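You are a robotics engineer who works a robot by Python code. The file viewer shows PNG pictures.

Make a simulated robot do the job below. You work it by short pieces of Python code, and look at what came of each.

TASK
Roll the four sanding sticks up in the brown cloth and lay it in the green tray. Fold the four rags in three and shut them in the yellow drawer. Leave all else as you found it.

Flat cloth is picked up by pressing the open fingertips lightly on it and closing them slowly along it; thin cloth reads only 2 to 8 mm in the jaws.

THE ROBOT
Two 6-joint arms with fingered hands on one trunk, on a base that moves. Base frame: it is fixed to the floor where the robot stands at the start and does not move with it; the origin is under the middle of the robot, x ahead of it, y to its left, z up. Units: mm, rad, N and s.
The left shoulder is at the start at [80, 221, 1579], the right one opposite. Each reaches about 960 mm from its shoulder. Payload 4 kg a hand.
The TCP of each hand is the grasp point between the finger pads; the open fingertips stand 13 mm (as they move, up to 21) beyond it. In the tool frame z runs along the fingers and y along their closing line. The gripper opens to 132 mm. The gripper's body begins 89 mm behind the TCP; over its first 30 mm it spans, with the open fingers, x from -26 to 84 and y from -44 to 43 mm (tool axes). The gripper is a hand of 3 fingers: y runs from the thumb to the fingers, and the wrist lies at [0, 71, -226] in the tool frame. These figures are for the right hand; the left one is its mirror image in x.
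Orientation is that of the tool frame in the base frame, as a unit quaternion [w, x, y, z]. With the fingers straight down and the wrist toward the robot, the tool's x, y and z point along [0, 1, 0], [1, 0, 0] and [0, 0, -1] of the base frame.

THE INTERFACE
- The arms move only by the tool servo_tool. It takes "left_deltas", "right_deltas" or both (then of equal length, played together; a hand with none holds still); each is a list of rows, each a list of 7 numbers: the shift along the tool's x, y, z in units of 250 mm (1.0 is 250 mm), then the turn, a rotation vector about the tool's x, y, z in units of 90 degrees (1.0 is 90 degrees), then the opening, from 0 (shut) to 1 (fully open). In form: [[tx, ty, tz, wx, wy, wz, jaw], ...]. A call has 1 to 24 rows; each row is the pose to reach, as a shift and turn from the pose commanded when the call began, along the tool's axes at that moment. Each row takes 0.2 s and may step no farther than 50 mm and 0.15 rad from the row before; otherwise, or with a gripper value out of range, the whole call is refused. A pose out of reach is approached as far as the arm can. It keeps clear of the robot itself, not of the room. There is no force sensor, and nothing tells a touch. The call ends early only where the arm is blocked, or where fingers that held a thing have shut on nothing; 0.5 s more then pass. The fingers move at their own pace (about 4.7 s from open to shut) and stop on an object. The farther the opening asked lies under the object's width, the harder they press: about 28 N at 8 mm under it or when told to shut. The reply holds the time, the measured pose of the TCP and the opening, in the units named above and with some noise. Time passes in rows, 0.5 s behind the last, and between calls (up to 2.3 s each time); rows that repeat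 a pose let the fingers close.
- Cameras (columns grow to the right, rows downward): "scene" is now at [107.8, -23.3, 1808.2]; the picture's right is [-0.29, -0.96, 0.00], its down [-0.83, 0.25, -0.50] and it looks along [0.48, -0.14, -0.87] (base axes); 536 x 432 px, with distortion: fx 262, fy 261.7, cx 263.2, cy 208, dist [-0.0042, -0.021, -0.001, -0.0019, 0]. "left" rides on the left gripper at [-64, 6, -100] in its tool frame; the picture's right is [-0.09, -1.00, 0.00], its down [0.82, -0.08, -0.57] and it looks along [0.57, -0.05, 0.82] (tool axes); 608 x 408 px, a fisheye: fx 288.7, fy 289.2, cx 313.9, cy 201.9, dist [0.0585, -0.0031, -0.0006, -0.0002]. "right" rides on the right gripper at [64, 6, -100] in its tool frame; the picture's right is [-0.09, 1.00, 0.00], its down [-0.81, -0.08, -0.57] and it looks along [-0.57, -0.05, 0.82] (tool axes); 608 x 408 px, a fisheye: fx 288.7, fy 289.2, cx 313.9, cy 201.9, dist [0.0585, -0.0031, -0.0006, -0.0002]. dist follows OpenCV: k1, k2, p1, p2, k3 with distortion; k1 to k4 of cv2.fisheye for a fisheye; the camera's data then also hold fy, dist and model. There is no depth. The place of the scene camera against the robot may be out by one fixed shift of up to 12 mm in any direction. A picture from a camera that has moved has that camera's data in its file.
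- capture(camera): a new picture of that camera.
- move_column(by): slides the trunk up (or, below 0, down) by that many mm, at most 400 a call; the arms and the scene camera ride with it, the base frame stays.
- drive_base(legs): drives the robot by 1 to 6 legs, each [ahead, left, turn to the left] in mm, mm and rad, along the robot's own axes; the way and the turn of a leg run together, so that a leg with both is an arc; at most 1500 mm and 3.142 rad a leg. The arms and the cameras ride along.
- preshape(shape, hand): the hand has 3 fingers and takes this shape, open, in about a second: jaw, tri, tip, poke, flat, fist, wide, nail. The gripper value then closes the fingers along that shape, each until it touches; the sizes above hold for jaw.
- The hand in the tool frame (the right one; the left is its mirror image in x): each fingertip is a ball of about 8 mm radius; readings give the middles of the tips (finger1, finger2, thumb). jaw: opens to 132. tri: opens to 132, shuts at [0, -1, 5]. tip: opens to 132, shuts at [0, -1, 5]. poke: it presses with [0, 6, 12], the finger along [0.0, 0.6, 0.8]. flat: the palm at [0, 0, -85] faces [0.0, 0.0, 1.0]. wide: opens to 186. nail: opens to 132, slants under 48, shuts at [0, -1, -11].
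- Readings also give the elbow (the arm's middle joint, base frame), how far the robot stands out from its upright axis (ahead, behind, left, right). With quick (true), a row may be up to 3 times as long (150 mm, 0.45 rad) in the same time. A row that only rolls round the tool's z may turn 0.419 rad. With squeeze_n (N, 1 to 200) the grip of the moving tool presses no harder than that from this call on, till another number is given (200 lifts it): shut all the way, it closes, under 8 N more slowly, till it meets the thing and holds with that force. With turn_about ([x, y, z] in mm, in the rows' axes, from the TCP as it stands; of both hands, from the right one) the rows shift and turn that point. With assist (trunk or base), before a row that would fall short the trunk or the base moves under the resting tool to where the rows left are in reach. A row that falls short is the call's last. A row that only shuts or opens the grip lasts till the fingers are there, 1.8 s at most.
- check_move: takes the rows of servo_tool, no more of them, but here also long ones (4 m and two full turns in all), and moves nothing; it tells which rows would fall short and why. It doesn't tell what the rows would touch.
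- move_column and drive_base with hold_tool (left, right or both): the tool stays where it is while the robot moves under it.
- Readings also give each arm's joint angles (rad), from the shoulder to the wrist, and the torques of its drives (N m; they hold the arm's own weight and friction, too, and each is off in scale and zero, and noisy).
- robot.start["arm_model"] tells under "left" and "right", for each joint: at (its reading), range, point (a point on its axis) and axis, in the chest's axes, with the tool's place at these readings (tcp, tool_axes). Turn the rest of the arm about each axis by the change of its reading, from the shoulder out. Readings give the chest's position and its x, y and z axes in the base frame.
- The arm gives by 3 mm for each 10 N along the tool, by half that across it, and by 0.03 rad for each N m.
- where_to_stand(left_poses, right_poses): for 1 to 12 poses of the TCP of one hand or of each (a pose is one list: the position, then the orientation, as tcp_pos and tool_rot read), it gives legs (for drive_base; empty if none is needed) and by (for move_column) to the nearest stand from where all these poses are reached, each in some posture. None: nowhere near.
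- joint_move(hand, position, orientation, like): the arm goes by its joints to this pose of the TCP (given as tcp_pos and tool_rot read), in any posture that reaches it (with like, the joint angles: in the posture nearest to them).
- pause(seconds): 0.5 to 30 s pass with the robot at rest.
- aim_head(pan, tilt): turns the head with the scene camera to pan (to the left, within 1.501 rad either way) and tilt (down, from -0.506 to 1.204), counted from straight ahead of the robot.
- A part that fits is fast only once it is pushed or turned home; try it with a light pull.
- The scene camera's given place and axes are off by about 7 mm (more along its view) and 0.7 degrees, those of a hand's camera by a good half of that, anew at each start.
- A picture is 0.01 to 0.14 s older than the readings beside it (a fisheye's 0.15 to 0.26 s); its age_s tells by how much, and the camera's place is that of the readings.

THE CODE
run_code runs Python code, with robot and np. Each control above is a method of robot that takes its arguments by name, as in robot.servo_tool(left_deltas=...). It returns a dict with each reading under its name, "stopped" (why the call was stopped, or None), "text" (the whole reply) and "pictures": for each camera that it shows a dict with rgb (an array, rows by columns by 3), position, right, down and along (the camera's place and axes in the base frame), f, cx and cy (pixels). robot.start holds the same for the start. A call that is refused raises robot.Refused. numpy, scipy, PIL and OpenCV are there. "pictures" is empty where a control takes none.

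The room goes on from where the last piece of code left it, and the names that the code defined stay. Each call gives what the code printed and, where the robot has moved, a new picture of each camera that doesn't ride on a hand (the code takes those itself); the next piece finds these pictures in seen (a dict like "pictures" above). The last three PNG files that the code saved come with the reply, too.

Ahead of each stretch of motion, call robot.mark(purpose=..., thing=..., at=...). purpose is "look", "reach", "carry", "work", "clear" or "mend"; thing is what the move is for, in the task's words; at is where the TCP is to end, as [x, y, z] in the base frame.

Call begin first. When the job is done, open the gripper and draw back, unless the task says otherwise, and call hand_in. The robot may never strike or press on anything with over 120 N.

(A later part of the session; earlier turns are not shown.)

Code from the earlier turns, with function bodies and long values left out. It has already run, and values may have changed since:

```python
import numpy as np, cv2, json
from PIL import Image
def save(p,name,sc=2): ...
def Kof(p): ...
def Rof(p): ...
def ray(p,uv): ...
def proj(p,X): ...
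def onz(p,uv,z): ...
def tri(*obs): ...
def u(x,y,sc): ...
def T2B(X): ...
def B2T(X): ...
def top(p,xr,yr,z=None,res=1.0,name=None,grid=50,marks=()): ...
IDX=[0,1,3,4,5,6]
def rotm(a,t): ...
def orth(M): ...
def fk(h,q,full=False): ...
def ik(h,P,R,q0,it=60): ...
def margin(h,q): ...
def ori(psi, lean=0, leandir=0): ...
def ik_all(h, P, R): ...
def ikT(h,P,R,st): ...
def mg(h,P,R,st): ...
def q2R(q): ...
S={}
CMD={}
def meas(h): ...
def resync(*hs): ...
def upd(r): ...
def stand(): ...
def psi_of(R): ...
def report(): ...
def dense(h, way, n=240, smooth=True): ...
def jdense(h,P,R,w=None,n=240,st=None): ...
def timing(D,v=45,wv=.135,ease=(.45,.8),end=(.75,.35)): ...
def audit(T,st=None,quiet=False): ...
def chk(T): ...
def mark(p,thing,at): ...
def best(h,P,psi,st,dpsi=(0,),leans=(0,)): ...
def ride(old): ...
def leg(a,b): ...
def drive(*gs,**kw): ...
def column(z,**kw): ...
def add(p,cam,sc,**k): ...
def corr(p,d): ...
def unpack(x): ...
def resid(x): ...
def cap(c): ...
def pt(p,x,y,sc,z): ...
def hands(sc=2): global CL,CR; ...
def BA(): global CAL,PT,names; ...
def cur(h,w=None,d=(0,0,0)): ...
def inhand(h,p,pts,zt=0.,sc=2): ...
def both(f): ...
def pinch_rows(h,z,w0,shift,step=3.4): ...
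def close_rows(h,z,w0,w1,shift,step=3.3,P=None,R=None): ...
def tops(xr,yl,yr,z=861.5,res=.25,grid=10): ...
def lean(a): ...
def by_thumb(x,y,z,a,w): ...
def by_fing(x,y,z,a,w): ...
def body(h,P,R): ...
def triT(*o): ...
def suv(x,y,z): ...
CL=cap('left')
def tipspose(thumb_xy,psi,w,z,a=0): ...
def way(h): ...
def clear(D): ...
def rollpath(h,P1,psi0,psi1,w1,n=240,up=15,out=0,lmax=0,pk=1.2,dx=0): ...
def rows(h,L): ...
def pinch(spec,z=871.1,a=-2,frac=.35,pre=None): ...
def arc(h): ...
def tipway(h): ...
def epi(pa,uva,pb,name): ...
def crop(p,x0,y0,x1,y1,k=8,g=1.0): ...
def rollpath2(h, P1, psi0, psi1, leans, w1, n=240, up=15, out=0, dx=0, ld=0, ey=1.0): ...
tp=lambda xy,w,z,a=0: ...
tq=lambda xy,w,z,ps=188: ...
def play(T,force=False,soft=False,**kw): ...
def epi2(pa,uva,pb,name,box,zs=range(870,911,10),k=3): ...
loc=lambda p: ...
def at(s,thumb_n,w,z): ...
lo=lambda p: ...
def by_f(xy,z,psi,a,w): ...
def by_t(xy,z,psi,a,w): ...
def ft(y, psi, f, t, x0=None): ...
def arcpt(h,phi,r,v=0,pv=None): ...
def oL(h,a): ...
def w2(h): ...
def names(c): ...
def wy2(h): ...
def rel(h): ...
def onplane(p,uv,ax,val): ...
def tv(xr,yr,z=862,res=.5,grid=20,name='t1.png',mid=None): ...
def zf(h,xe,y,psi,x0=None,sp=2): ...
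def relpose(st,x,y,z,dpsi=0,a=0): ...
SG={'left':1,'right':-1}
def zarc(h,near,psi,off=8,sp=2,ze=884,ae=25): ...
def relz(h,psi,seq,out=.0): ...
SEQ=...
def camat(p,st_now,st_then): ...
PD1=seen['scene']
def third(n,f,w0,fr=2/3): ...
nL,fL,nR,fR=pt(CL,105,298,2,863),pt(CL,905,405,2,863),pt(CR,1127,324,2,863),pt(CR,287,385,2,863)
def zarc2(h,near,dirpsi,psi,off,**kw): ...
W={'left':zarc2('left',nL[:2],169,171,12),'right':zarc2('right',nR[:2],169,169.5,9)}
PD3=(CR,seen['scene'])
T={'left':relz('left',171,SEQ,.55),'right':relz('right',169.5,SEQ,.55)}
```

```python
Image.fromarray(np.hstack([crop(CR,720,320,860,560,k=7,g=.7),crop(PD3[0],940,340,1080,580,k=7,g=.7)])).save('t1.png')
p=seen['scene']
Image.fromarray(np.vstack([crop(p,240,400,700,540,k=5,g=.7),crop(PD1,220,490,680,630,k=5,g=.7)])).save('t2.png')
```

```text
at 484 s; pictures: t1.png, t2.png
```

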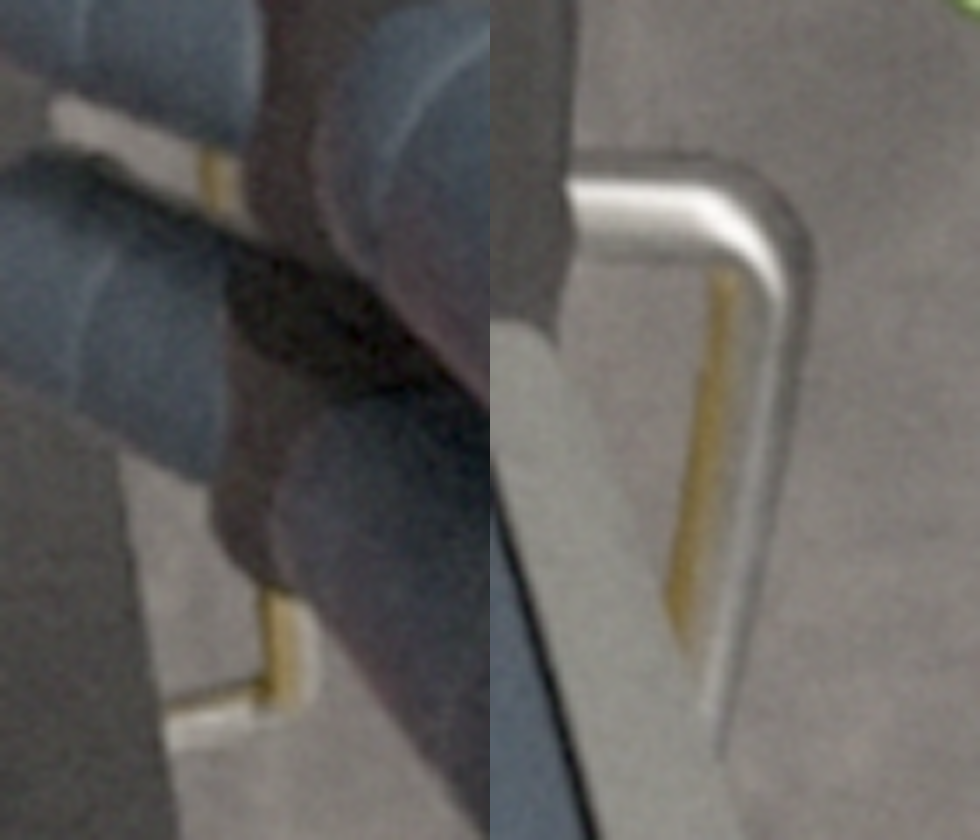

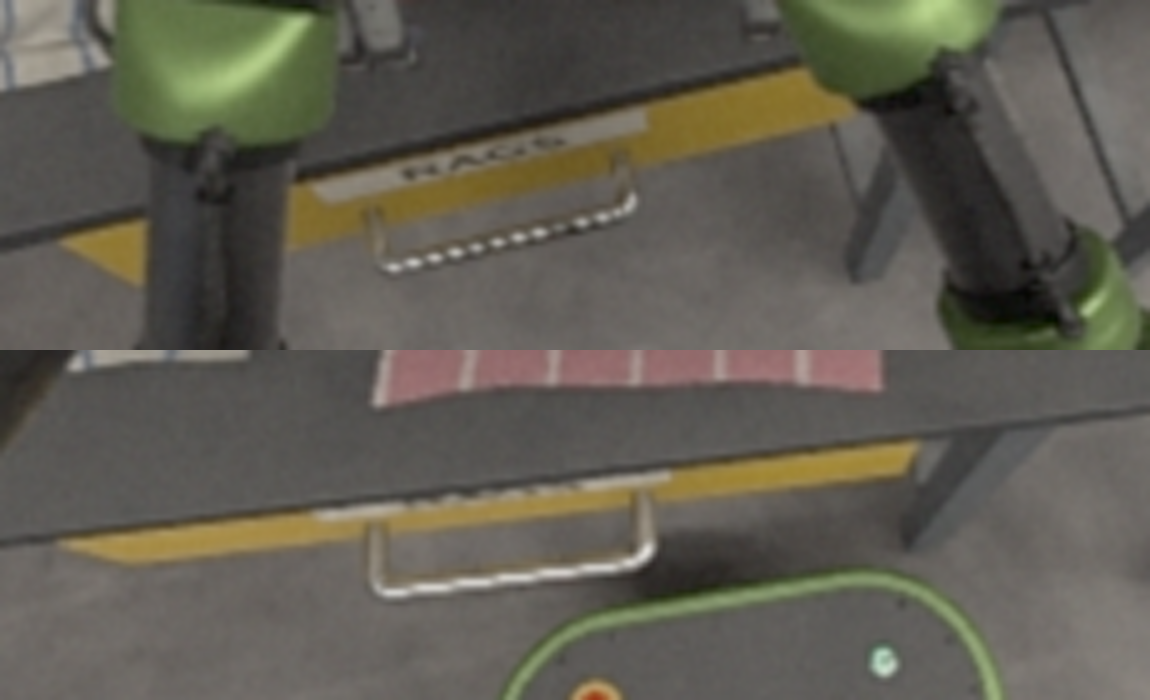

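```python
report()
PD4=p=cap('scene')
print('left corner',triT((CR,u(802.3,521.4,2)),(p,u(395.2,507.2,2)),(PD1,u(372.8,587.6,2))))
print('right corner',triT((PD3[0],u(1018.6,399.4,2)),(p,u(492.8,482,2)),(PD1,u(480,572.8,2))))
print('posts',triT((p,u(388.8,485.2,2)),(PD1,u(370,560.8,2))),triT((p,u(487.2,461.2,2)),(PD1,u(476.8,548,2))))
for z in (720,735,750,765): print(z,pt(CR,802.3,521.4,2,z),pt(CR,783.4,372.9,2,z),pt(PD3[0],1018.6,399.4,2,z),pt(PD3[0],1000,517,2,z))
for x in (635,645): print('front',x,[np.round(onplane(PD1,u(*q,2),0,x)) for q in((243,568),(274,576),(582,540),(587,526))])
```

```text
left: P [ 685.  -392.2  926.2] psi 171 z [ 0.  0. -1.] w 33.8 | err [-2.1 -0.1  0.2] rot [ 1. -4.  2.] q [-0.36 -0.07  2.33 -0.2  -1.58 -2.91] tq [ 0.56  7.21  6.48  0.06  0.53 -0.02]
right: P [ 650.5 -595.7  926.1] psi 169 z [ 0.01 -0.   -1.  ] w 34.3 | err [-1.7 -0.1  0.1] rot [-1. -6. -0.] q [-0.47 -0.08  2.34 -0.35 -1.62 -2.72] tq [ 0.81  8.16  8.26 -0.18  0.32 -0.04]
t 484.2 stand [ 245.72 -462.     -0.1  1341.9 ] stopped None
left corner (array([ 592.01, -334.12,  746.92]), array([2.5, 4.1, 4.4]))
right corner (array([ 592.77, -492.79,  744.81]), array([1.4, 1.8, 2.4]))
posts (array([ 624.31, -334.65,  766.69]), array([3.4, 3.4])) (array([ 626.64, -491.35,  757.99]), array([2.1, 2.1]))
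720 [ 590.91 -302.55  720.  ] [ 590.38 -444.84  720.  ] [ 587.66 -477.78  720.  ] [ 587.86 -399.84  720.  ]
735 [ 592.89 -319.86  735.  ] [ 592.39 -455.16  735.  ] [ 590.28 -487.62  735.  ] [ 590.47 -414.33  735.  ]
750 [ 594.87 -337.18  750.  ] [ 594.39 -465.49  750.  ] [ 592.9  -497.46  750.  ] [ 593.08 -428.83  750.  ]
765 [ 596.85 -354.49  765.  ] [ 596.4  -475.82  765.  ] [ 595.52 -507.31  765.  ] [ 595.69 -443.32  765.  ]
front 635 [array([ 635., -150.,  776.]), array([ 635., -153.,  682.]), array([ 635., -660.,  675.]), array([ 635., -656.,  787.])]
front 645 [array([ 645., -124.,  725.]), array([ 645., -128.,  624.]), array([ 645., -667.,  617.]), array([ 645., -663.,  737.])]
at 484 s; pictures: none, as the robot has not moved
```

```python
np.set_printoptions(linewidth=200)
def qq(h,P,R,st):
    q=ikT(h,P,R,st);return None if q is None else np.round(q[IDX],2)
for st in [(150,-480,0,1342),(80,-480,0,1342),(0,-480,0,1342),(-60,-480,0,1342)]:
    print(st)
    for a in (45,60): print('  lean',a,[round(float(mg('left',(x,-410,738),ori(180,a,0),st)),2) for x in (600,520,440,360,280)],qq('left',(600,-410,738),ori(180,a,0),st),qq('left',(360,-410,738),ori(180,a,0),st))
    print('  edge pinch',[[round(float(mg(h,(x,-480+SG[h]*90,z),ori(180,a,0),st)),2) for h in SG] for x,z,a in((760,880,0),(620,848,52),(600,960,20),(480,850,0),(420,705,0),(530,705,0),(360,790,0))])
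```

```text
(150, -480, 0, 1342)
  lean 45 [0.79, 0.67, 0.32, -0.17, -0.5] [-0.75 -0.36  1.65 -1.74 -0.76 -1.26] [-2.03 -0.49  1.73 -1.32 -1.97 -1.17]
  lean 60 [0.73, 0.69, 0.18, -0.27, -0.57] [-0.82 -0.32  1.43 -2.13 -1.01 -0.88] [-2.14 -0.39  1.48 -1.46 -2.15 -1.11]
  edge pinch [[0.12, 0.12], [0.61, 0.61], [0.16, 0.15], [0.22, 0.22], [0.56, 0.55], [0.5, 0.5], [0.25, 0.25]]
(80, -480, 0, 1342)
  lean 45 [0.93, 0.78, 0.66, 0.26, -0.22] [-0.58 -0.22  1.54 -1.79 -0.59 -1.26] [-1.61 -0.53  1.75 -1.47 -1.58 -1.22]
  lean 60 [0.58, 0.75, 0.63, 0.12, -0.32] [-0.62 -0.19  1.33 -2.28 -0.86 -0.77] [-1.75 -0.45  1.51 -1.64 -1.81 -1.09]
  edge pinch [[0.11, 0.1], [0.72, 0.72], [0.2, 0.2], [0.3, 0.3], [0.61, 0.6], [0.37, 0.37], [0.31, 0.31]]
(0, -480, 0, 1342)
  lean 45 [0.91, 0.93, 0.78, 0.66, 0.26] [-0.45 -0.03  1.36 -1.86 -0.47 -1.21] [-1.12 -0.49  1.73 -1.63 -1.11 -1.25]
  lean 60 [0.44, 0.58, 0.75, 0.63, 0.12] [-0.48 -0.01  1.15 -2.43 -0.76 -0.65] [-1.24 -0.43  1.51 -1.89 -1.37 -1.01]
  edge pinch [[0.11, 0.1], [0.9, 0.9], [0.15, 0.15], [0.21, 0.21], [0.42, 0.42], [0.29, 0.28], [0.42, 0.42]]
(-60, -480, 0, 1342)
  lean 45 [0.73, 0.96, 0.89, 0.74, 0.64] [-0.39  0.12  1.18 -1.97 -0.42 -1.1 ] [-0.85 -0.41  1.68 -1.71 -0.85 -1.26]
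  lean 60 [0.33, 0.47, 0.62, 0.78, 0.51] [-0.41  0.15  0.95 -2.54 -0.75 -0.54] [-0.93 -0.37  1.47 -2.06 -1.11 -0.93]
  edge pinch [[-1.0, -1.0], [1.05, 1.05], [0.13, 0.13], [0.17, 0.16], [0.33, 0.33], [0.25, 0.24], [0.33, 0.33]]
at 484 s; pictures: none, as the robot has not moved
```

```python
hands()
a=top(CL,(-1300,500),(-1800,400),z=0,res=3,grid=200);b=top(CR,(-1300,500),(-1800,400),z=0,res=3,grid=200);Image.fromarray(((np.hstack([a,b])/255.)**.7*255).astype(np.uint8)).save('t1.png')
print(pt(CL,143,677,2,0),pt(CL,20,560,2,0),pt(CR,1216,495,2,0))
```

```text
[-2049.57 -2630.04     0.  ] [-2190.75 -1715.79     0.  ] [-1142.57  1020.96     0.  ]
at 484 s; pictures: l.png, r.png, t1.png
```

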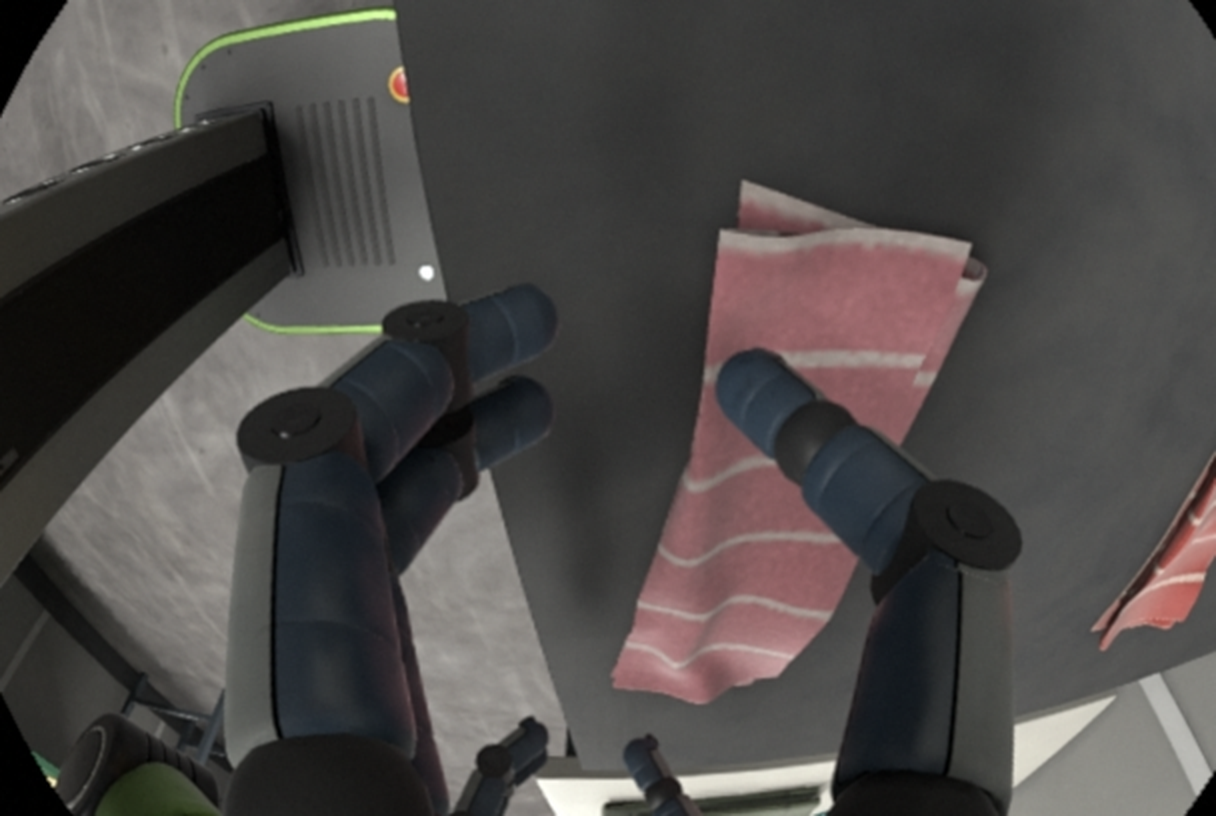

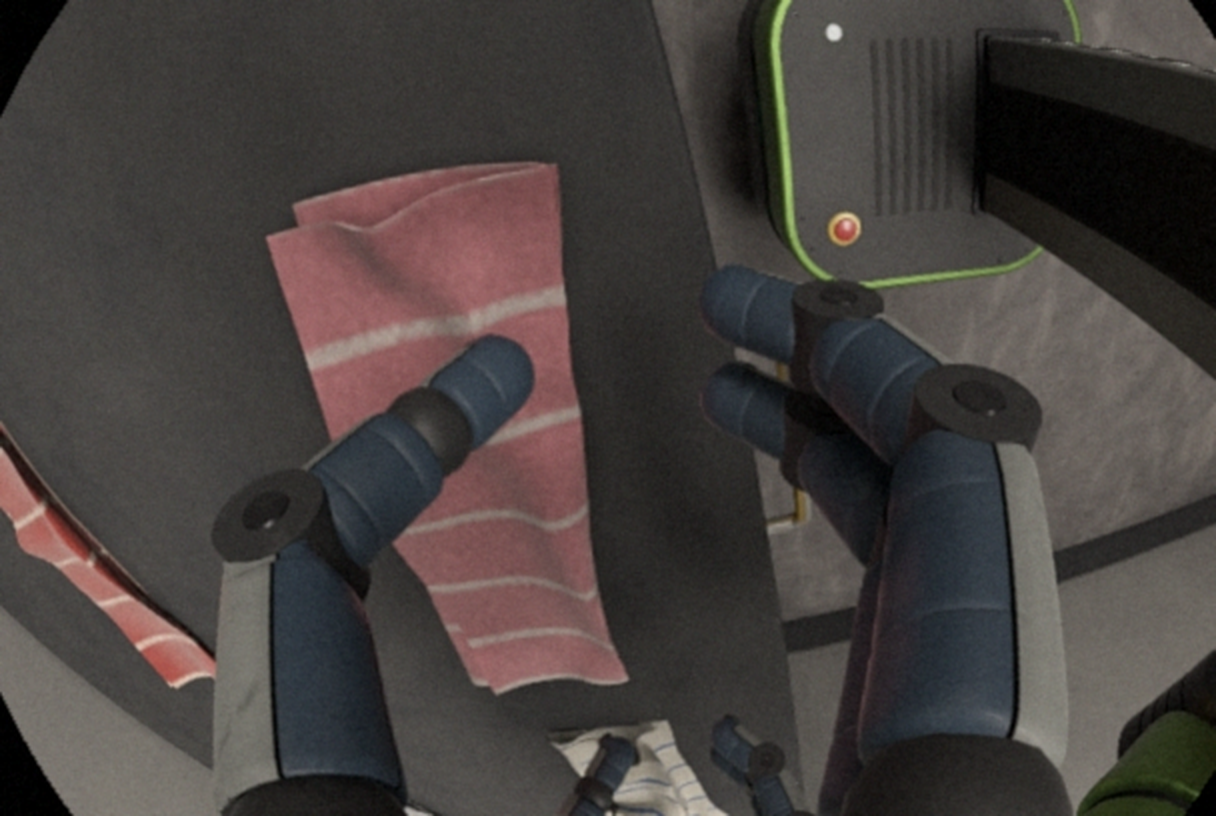

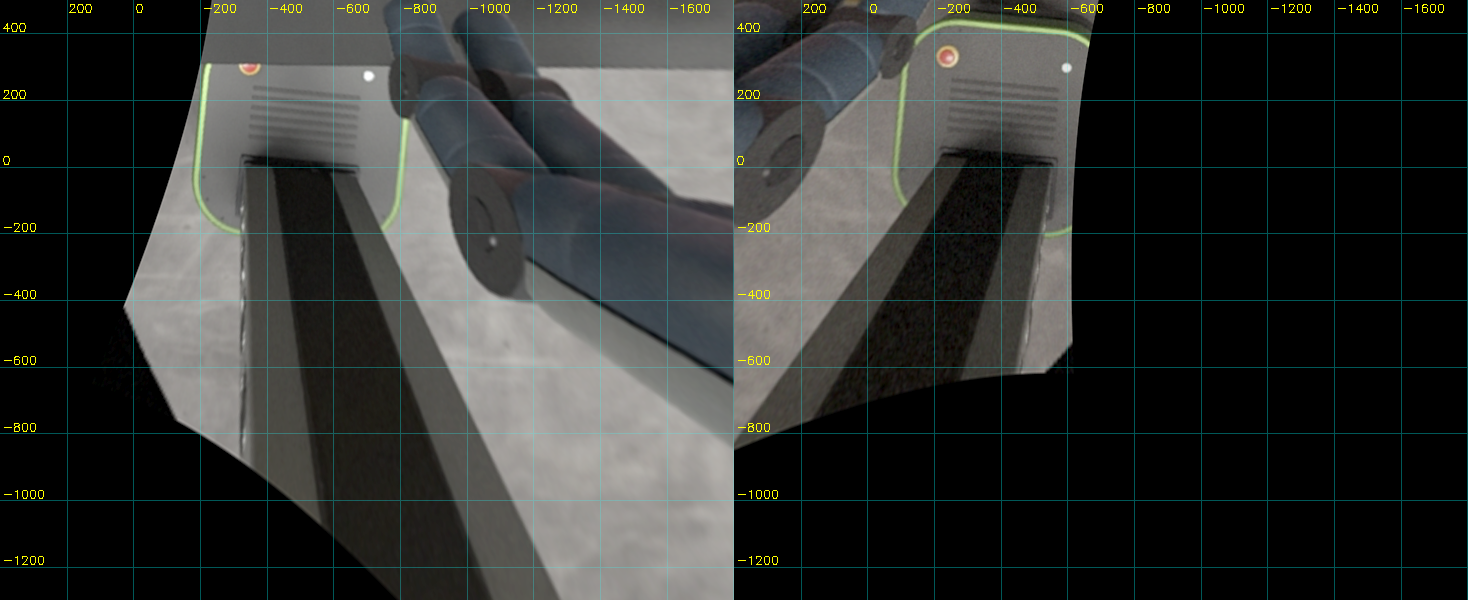

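```python
mark('reach','handle of the yellow drawer',(601,-410,739))
drive((30,-492,0.0,1342))
T=timing({'left':dense('left',[((490,-392,860),ori(179,28,0),38),((556,-408,771),ori(180,55,0),44)])},v=42,wv=.135);audit(T)
play(T);report();hands()
```

```text
left: P [ 461.5 -380.9  925.6] psi 177 z [ 0.  0. -1.] w 33.8 | err [0. 0. 0.] rot [0. 0. 0.] q [-0.36 -0.07  2.33 -0.2  -1.57 -2.91] tq [-0.16  6.23  6.77 -0.1   0.49  0.03]
right: P [ 446.2 -586.6  925.4] psi 175 z [ 0. -0. -1.] w 34.3 | err [0. 0. 0.] rot [0. 0. 0.] q [-0.46 -0.08  2.33 -0.35 -1.62 -2.72] tq [-0.46  6.87  8.88 -0.37  0.36  0.03]
t 486.6 stand [  29.74 -492.     -0.   1341.9 ] stopped None
left 9 rows; margin 0.12 at 0 [-0.38 -0.11  2.32 -0.23 -1.48 -2.88] max joint step 0.47 elbow min 1.55
left: P [ 555.4 -408.   771.1] psi -180 z [ 0.82 -0.   -0.57] w 41.3 | err [-0.6 -0.   0.1] rot [-4.  1.  0.] q [-0.55 -0.26  1.56 -2.1  -0.65 -0.98] tq [ 0.72  4.48  7.05 -0.33 -0.42 -0.04]
right: P [ 445.4 -586.5  925.7] psi 175 z [ 0.01 -0.   -1.  ] w 34.3 | err [-0.8  0.1  0.3] rot [-0. -3.  0.] q [-0.46 -0.08  2.33 -0.35 -1.62 -2.72] tq [ 0.7   7.75  8.58 -0.15  0.43 -0.1 ]
t 489.2 stand [  28.74 -491.9    -0.   1341.9 ] stopped None
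at 489 s; pictures: scene, l.png, r.png
```

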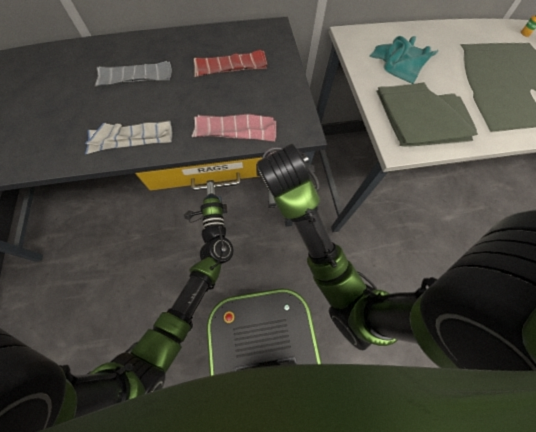

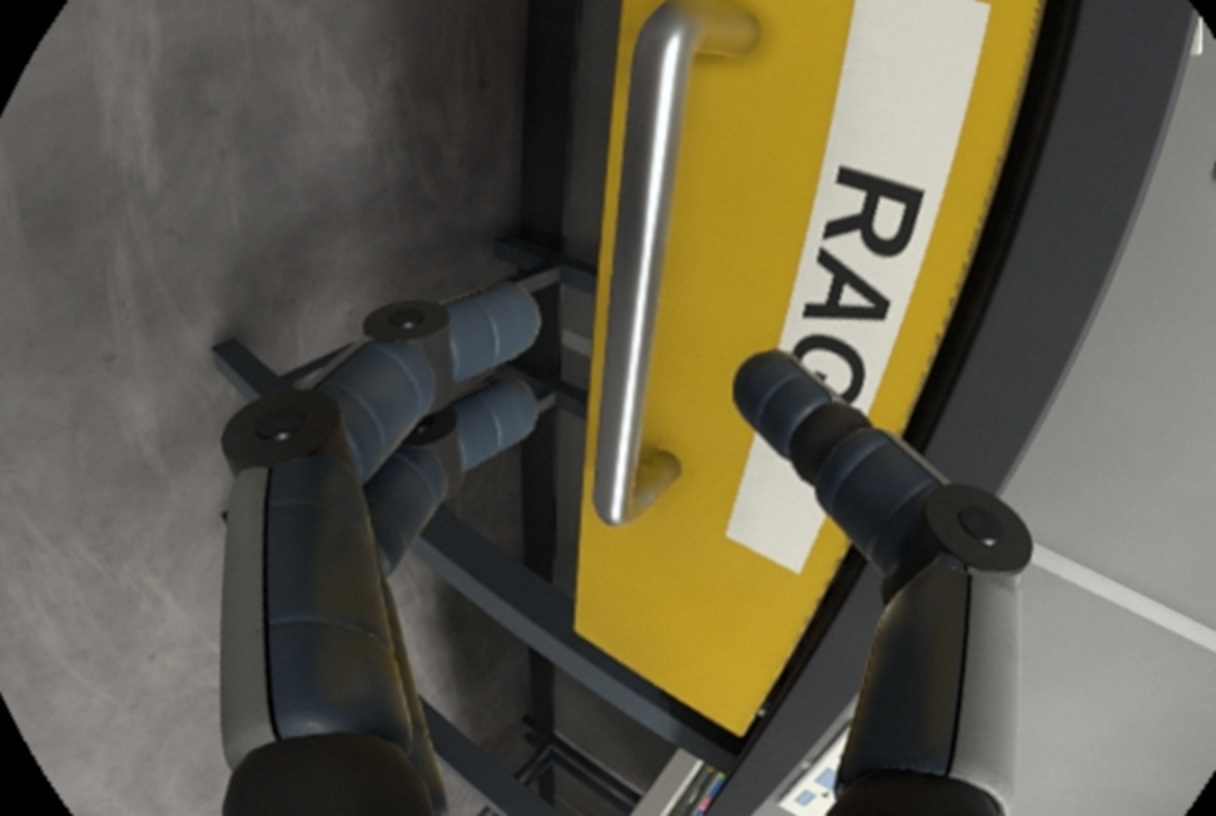

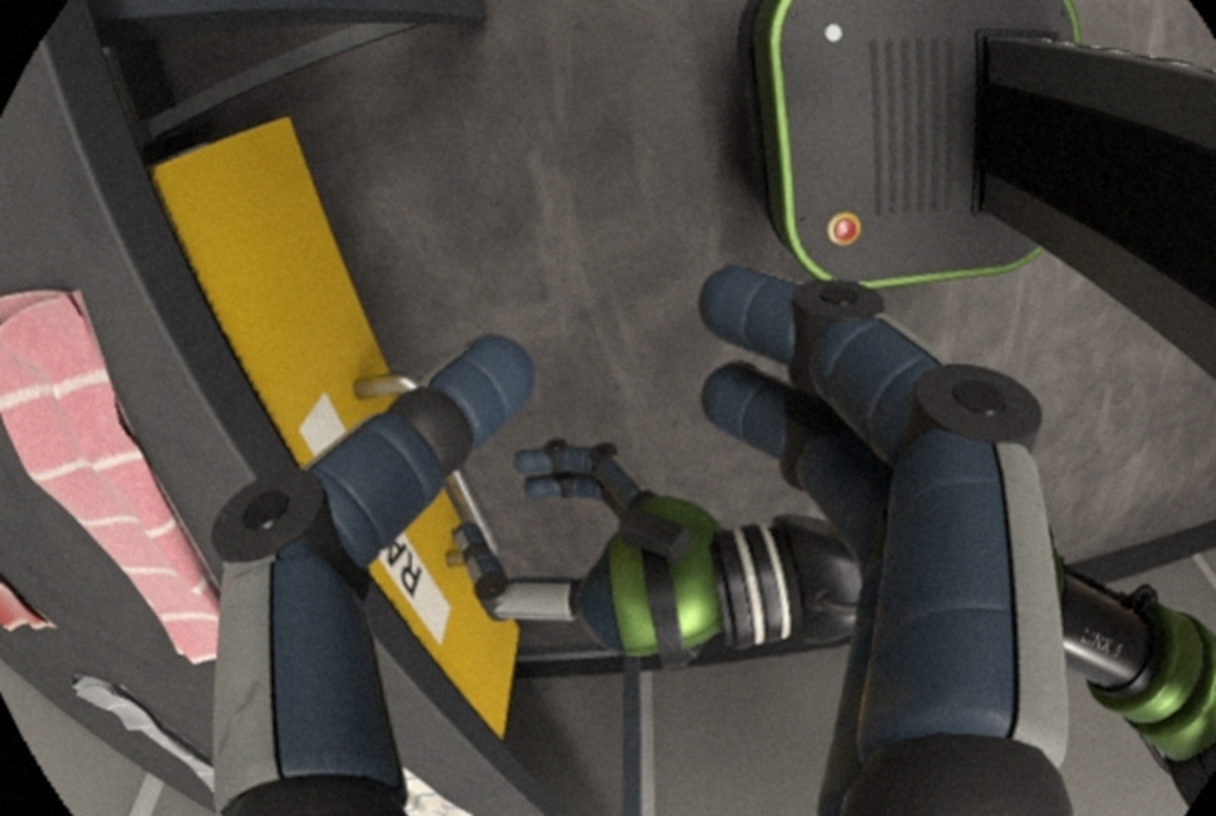

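```python
print('front corners',triT((CL,u(574,630,2)),(CR,u(291,118,2))),triT((CL,u(740,737,2)),(CR,u(153,168,2))))
print('right post base',triT((CL,u(668,468,2)),(CR,u(362,388,2))),'left post base',triT((CL,u(745,33,2)),(CR,u(450,558,2))))
for uv in((657,150),(640,300),(622,450)): print([np.round(onplane(CL,u(*uv,2),0,x),1) for x in (590,594,598)])
print([np.round(onplane(CR,u(466,505,2),0,x),1) for x in (590,594,598)])
print('label',triT((CL,u(726,535,2)),(CR,u(327,394,2))),triT((CL,u(990,5,2)),(CR,u(441,645,2))))
PF0=(CL,CR)
```

```text
front corners (array([ 628.5 , -658.1 ,  704.19]), array([0.8, 0.8])) (array([ 627.59, -659.06,  824.35]), array([0.6, 0.6]))
right post base (array([ 628.28, -495.77,  746.99]), array([0.3, 0.3])) left post base (array([ 631.4 , -335.48,  747.23]), array([1.2, 1.2]))
[array([ 590. , -366.6,  748.5]), array([ 594. , -367.5,  746.1]), array([ 598. , -368.3,  743.7])]
[array([ 590. , -407.6,  748.4]), array([ 594. , -409.8,  746. ]), array([ 598. , -411.9,  743.6])]
[array([ 590. , -461.2,  747.8]), array([ 594. , -465.1,  745.4]), array([ 598., -469.,  743.])]
[array([ 590. , -399.8,  757. ]), array([ 594. , -393.5,  750.2]), array([ 598. , -387.2,  743.5])]
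label (array([ 628.5 , -514.19,  778.98]), array([0.5, 0.5])) (array([ 631.51, -315.38,  812.33]), array([0.3, 0.3]))
at 489 s; pictures: none, as the robot has not moved
```

```python
Rh=ori(180,62,0);BAR=np.array([592.5,-412,747.]);Ph=BAR+9*Rh[:,2]
T=timing({'left':dense('left',[(Ph-24*Rh[:,2],Rh,30),(Ph,Rh,27)])},v=16,ease=(.7,),end=(.6,));T['left']+=[(Ph,Rh,0)]
play(T,soft=True,squeeze_n=28);report();print(S['left_fingertips'])
if S['left_grip_width']>1:
    mark('work','yellow drawer',Ph-[300,0,0])
    T=timing({'left':dense('left',[(Ph-[150,0,0],Rh,0)])},v=20,ease=(.2,.4,.7),end=(.7,.4));play(T,squeeze_n=28);report()
hands()
```

```text
left: P [ 601.7 -412.8  743.3] psi -180 z [ 0.88  0.   -0.47] w 0.0 | err [ 1.3 -0.8  0.5] rot [-2.  4.  2.] q [-0.5  -0.1   1.24 -2.43 -0.8  -0.65] tq [ 0.38  5.32  6.26 -0.39 -0.85 -0.05]
right: P [ 445.5 -586.6  925.8] psi 175 z [ 0.01 -0.   -1.  ] w 34.3 | err [-0.7 -0.1  0.4] rot [-0. -3.  0.] q [-0.47 -0.08  2.34 -0.35 -1.62 -2.72] tq [ 0.26  7.74  8.54 -0.27  0.44 -0.01]
t 492.3 stand [  29.62 -492.08   -0.   1341.9 ] stopped None
[[-11.9, 3.7, 3.0], [12.0, 3.9, 3.0], [-0.4, 1.3, 1.6]]
at 492 s; pictures: scene, l.png, r.png
```

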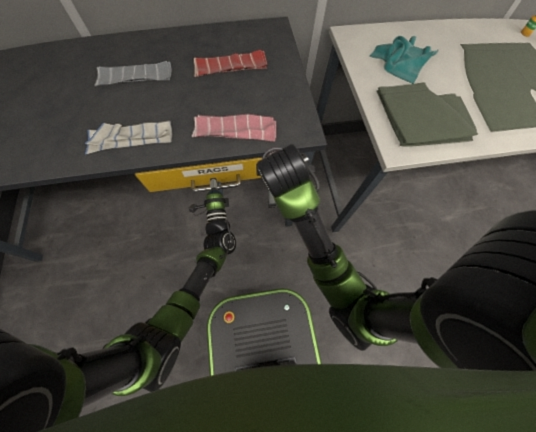

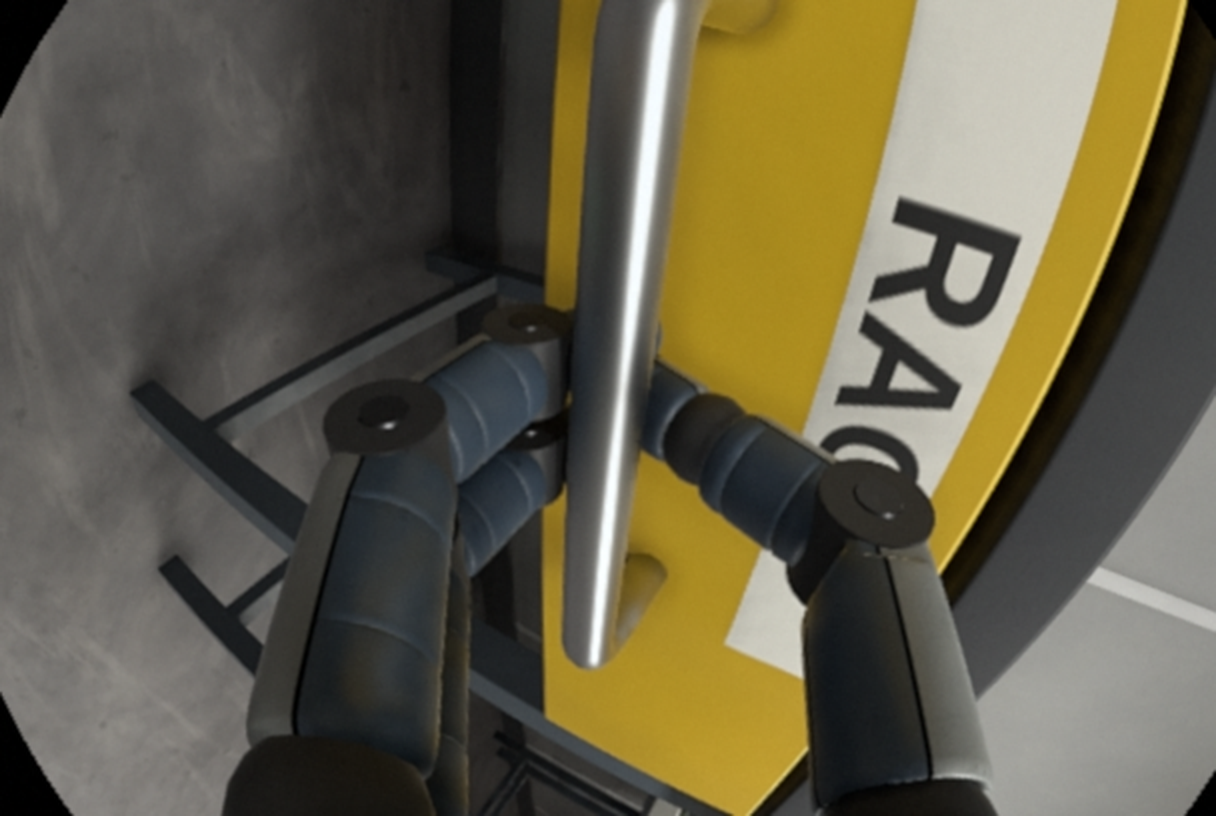

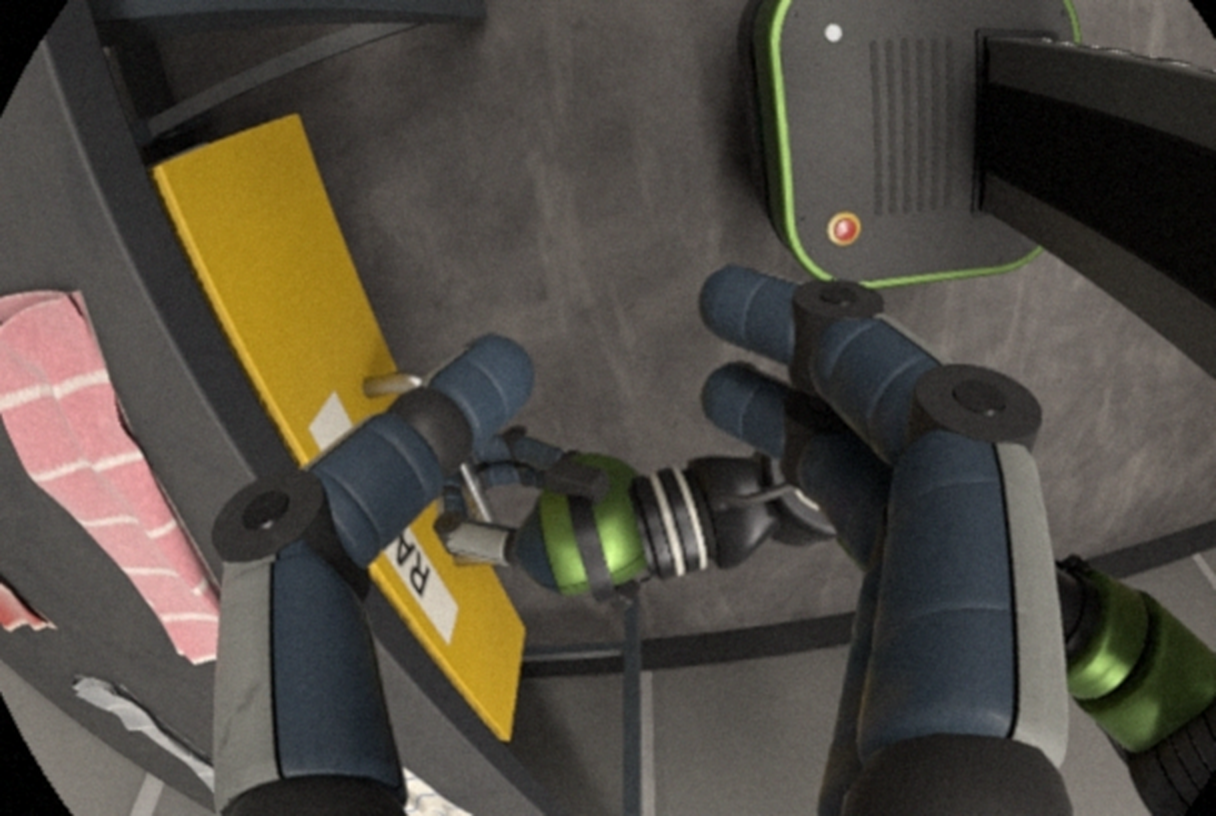

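```python
mark('work','yellow drawer',Ph-[300,0,0])
T=timing({'left':dense('left',[(Ph-[160,0,0],Rh,0)])},v=22,ease=(.25,.5,.8),end=(.7,.4));play(T,squeeze_n=28);report();hands()
```

```text
left: P [ 441.7 -411.9  743. ] psi -180 z [ 0.88  0.   -0.47] w 0.0 | err [1.2 0.1 0.2] rot [-2.  4.  2.] q [-0.95 -0.4   1.48 -2.08 -1.16 -0.9 ] tq [-1.12 -0.36  6.49 -0.63 -0.47  0.05]
right: P [ 445.7 -586.1  925.7] psi 175 z [ 0.01 -0.   -1.  ] w 34.3 | err [-0.5  0.4  0.3] rot [-0. -3.  0.] q [-0.46 -0.08  2.33 -0.35 -1.62 -2.72] tq [ 0.41  7.59  8.52 -0.29  0.46 -0.06]
t 494.8 stand [  29.13 -491.47   -0.   1341.9 ] stopped None
at 495 s; pictures: scene, l.png, r.png
```

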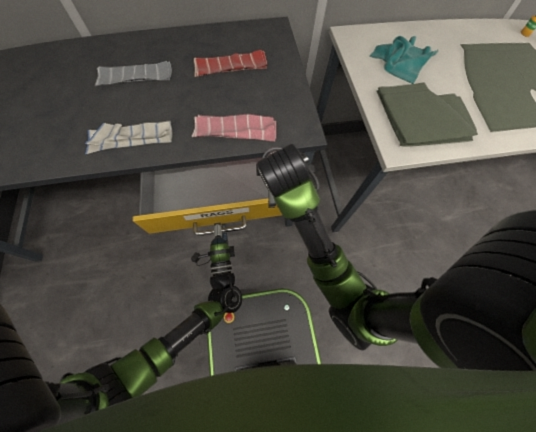

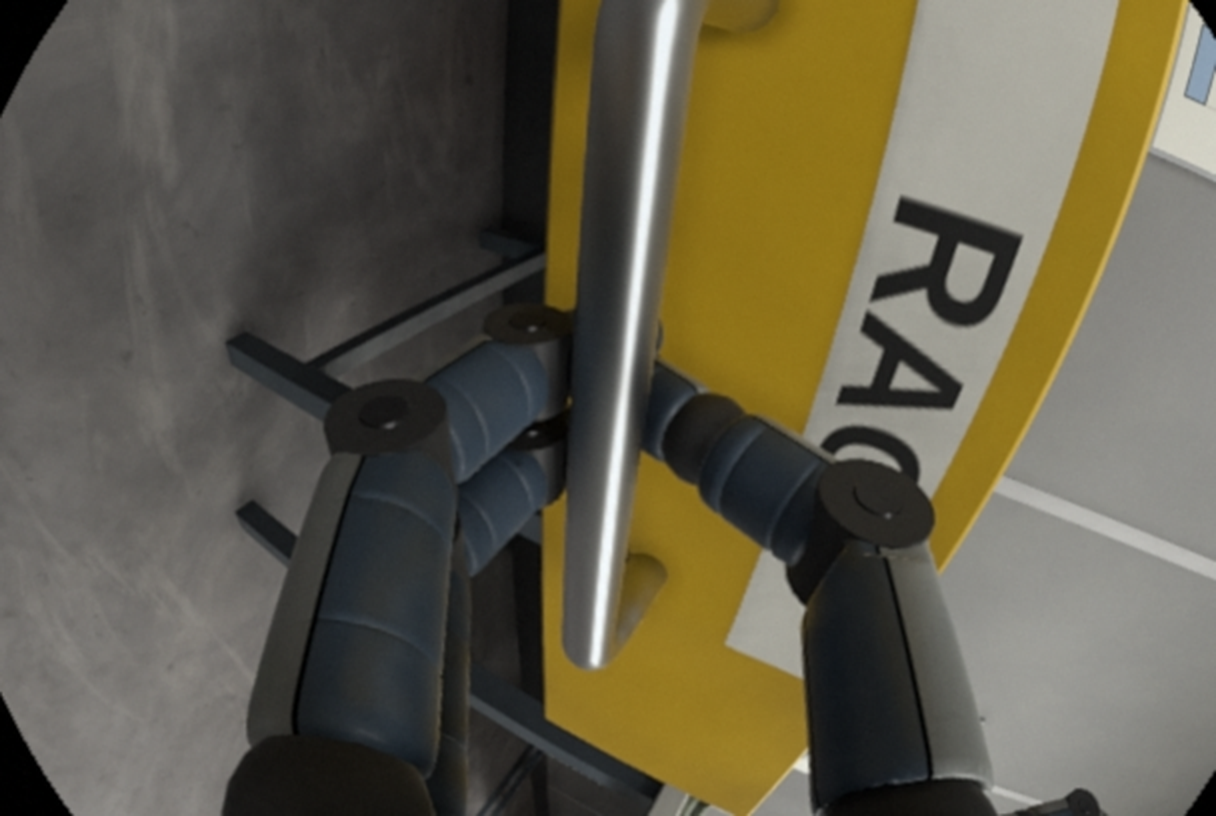

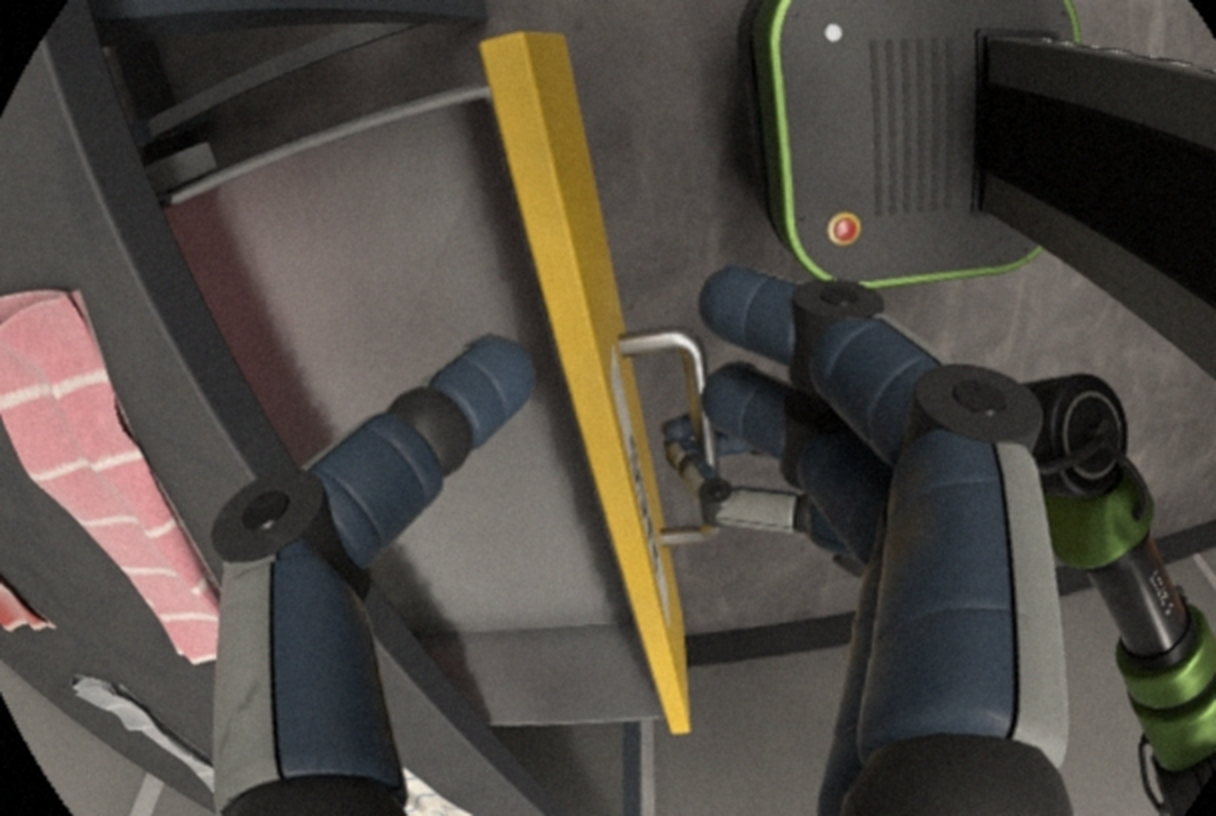

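```python
BARH=Ph-14*Rh[:,2]
def hpose(pull,a):
    R=ori(180,a,0);return BARH-[pull,0,0]+14*R[:,2],R,0
T=timing({'left':dense('left',[hpose(245,55)])},v=12,ease=(.5,.8),end=(.6,));audit(T);play(T,squeeze_n=28);report();hands()
```

```text
left 9 rows; margin 0.46 at 8 [-1.41 -0.51  1.63 -1.72 -1.46 -1.11] max joint step 0.07 elbow min 1.48
left: P [ 355.5 -411.3  741.3] psi -180 z [ 0.82  0.   -0.57] w 0.0 | err [ 1.   0.7 -0. ] rot [ 1. -4.  3.] q [-1.42 -0.51  1.62 -1.72 -1.48 -1.11] tq [-0.93 -1.84  7.01 -0.85 -0.39  0.05]
right: P [ 445.7 -586.1  925.7] psi 175 z [ 0.01 -0.   -1.  ] w 34.3 | err [-0.5  0.4  0.3] rot [-0. -3.  0.] q [-0.46 -0.08  2.33 -0.35 -1.62 -2.72] tq [ 0.2   7.58  8.73 -0.28  0.39  0.  ]
t 497.0 stand [  29.25 -491.39   -0.   1341.9 ] stopped None
at 497 s; pictures: scene, l.png, r.png
```

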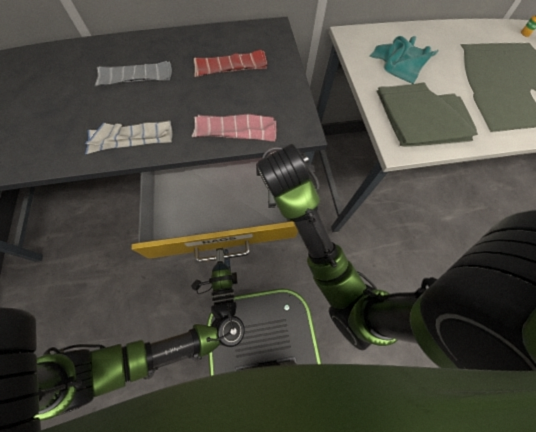

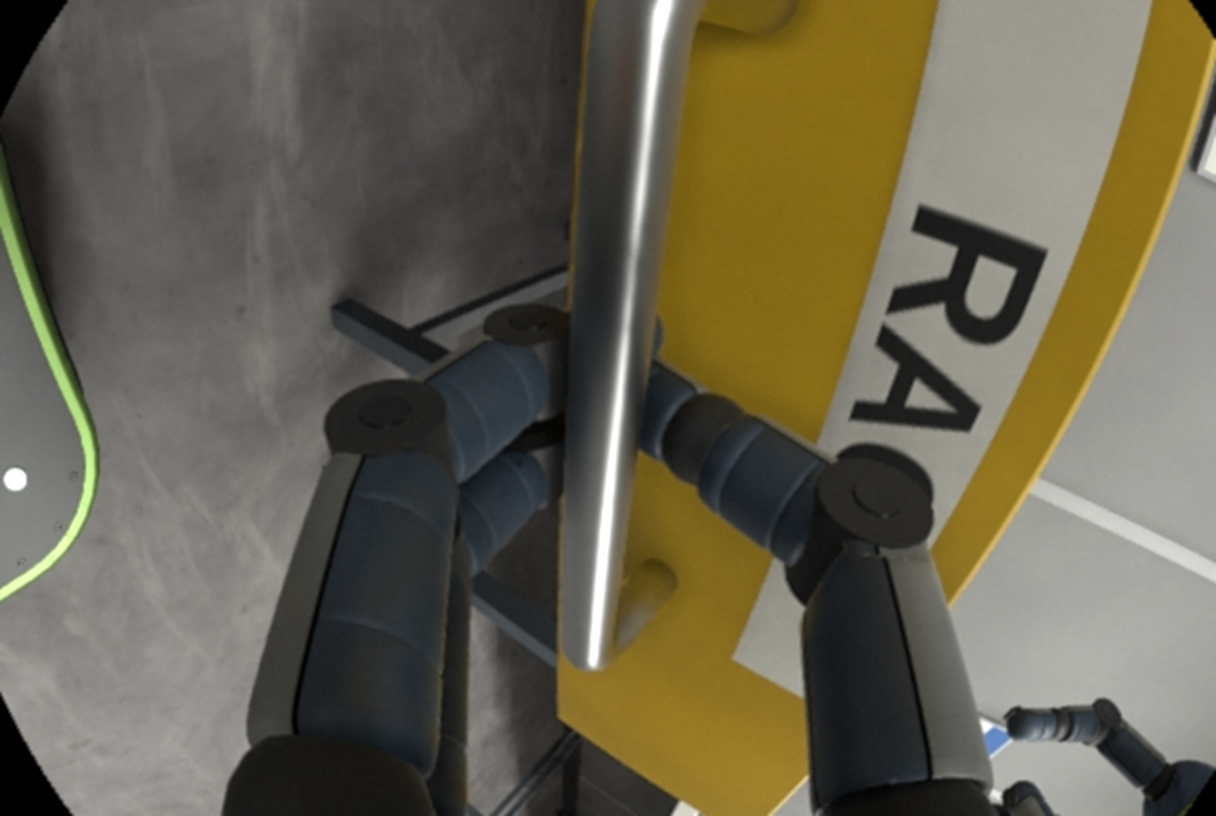

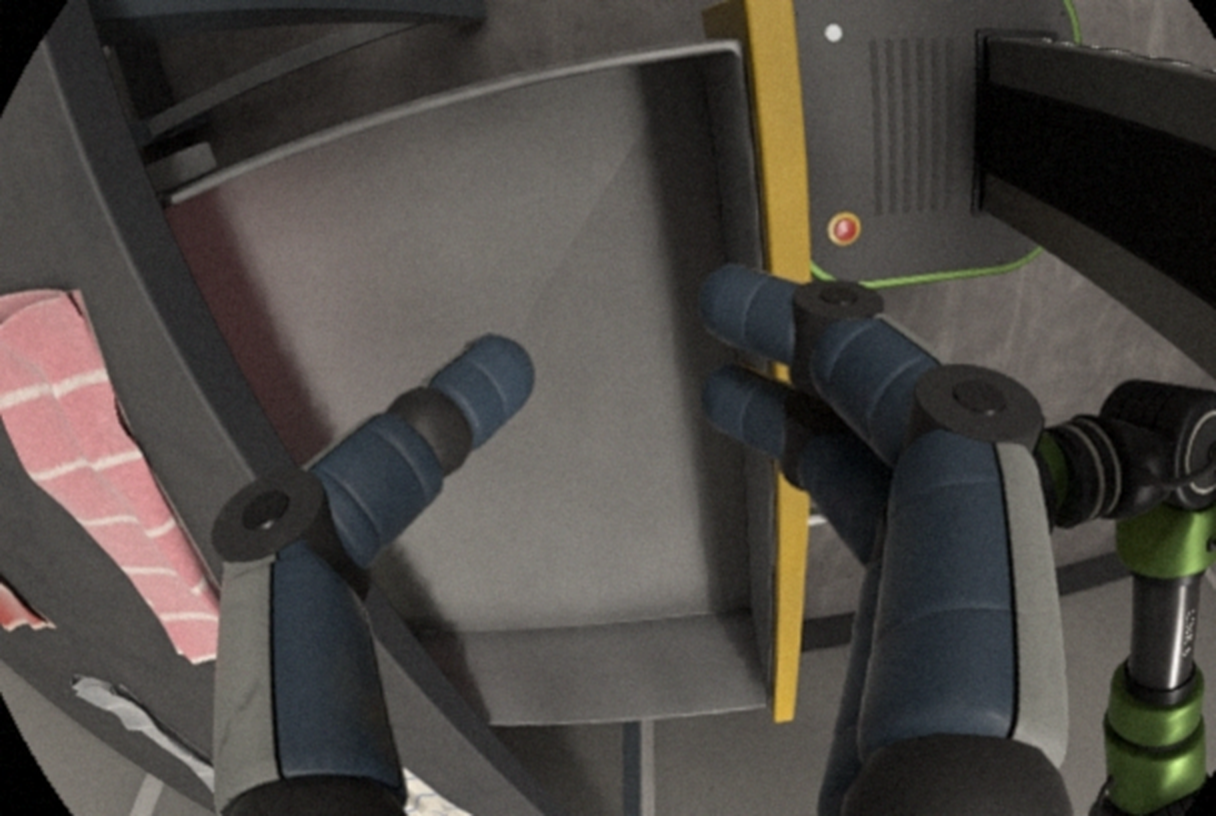

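```python
T=timing({'left':dense('left',[hpose(312,46)])},v=8.5,ease=(.7,),end=(.6,));audit(T)
try: play(T,squeeze_n=28)
except RuntimeError as e: print(e)
report();hands()
```

```text
left 9 rows; margin 0.08 at 8 [-1.78 -0.54  1.75 -1.43 -1.74 -1.19] max joint step 0.05 elbow min 1.64
left: P [ 286.5 -410.9  738.7] psi 180 z [ 0.72  0.   -0.69] w 0.0 | err [ 0.4  1.1 -0.9] rot [ 4. -2. -0.] q [-1.8  -0.55  1.75 -1.42 -1.77 -1.19] tq [-0.75 -0.69  6.77 -0.89 -0.15  0.14]
right: P [ 445.7 -586.1  925.7] psi 175 z [ 0.01 -0.   -1.  ] w 34.3 | err [-0.5  0.4  0.3] rot [-0. -3.  0.] q [-0.46 -0.08  2.33 -0.35 -1.62 -2.72] tq [ 0.18  7.63  8.81 -0.27  0.41 -0.01]
t 499.4 stand [  29.27 -491.29   -0.   1341.9 ] stopped None
at 499 s; pictures: scene, l.png, r.png
```

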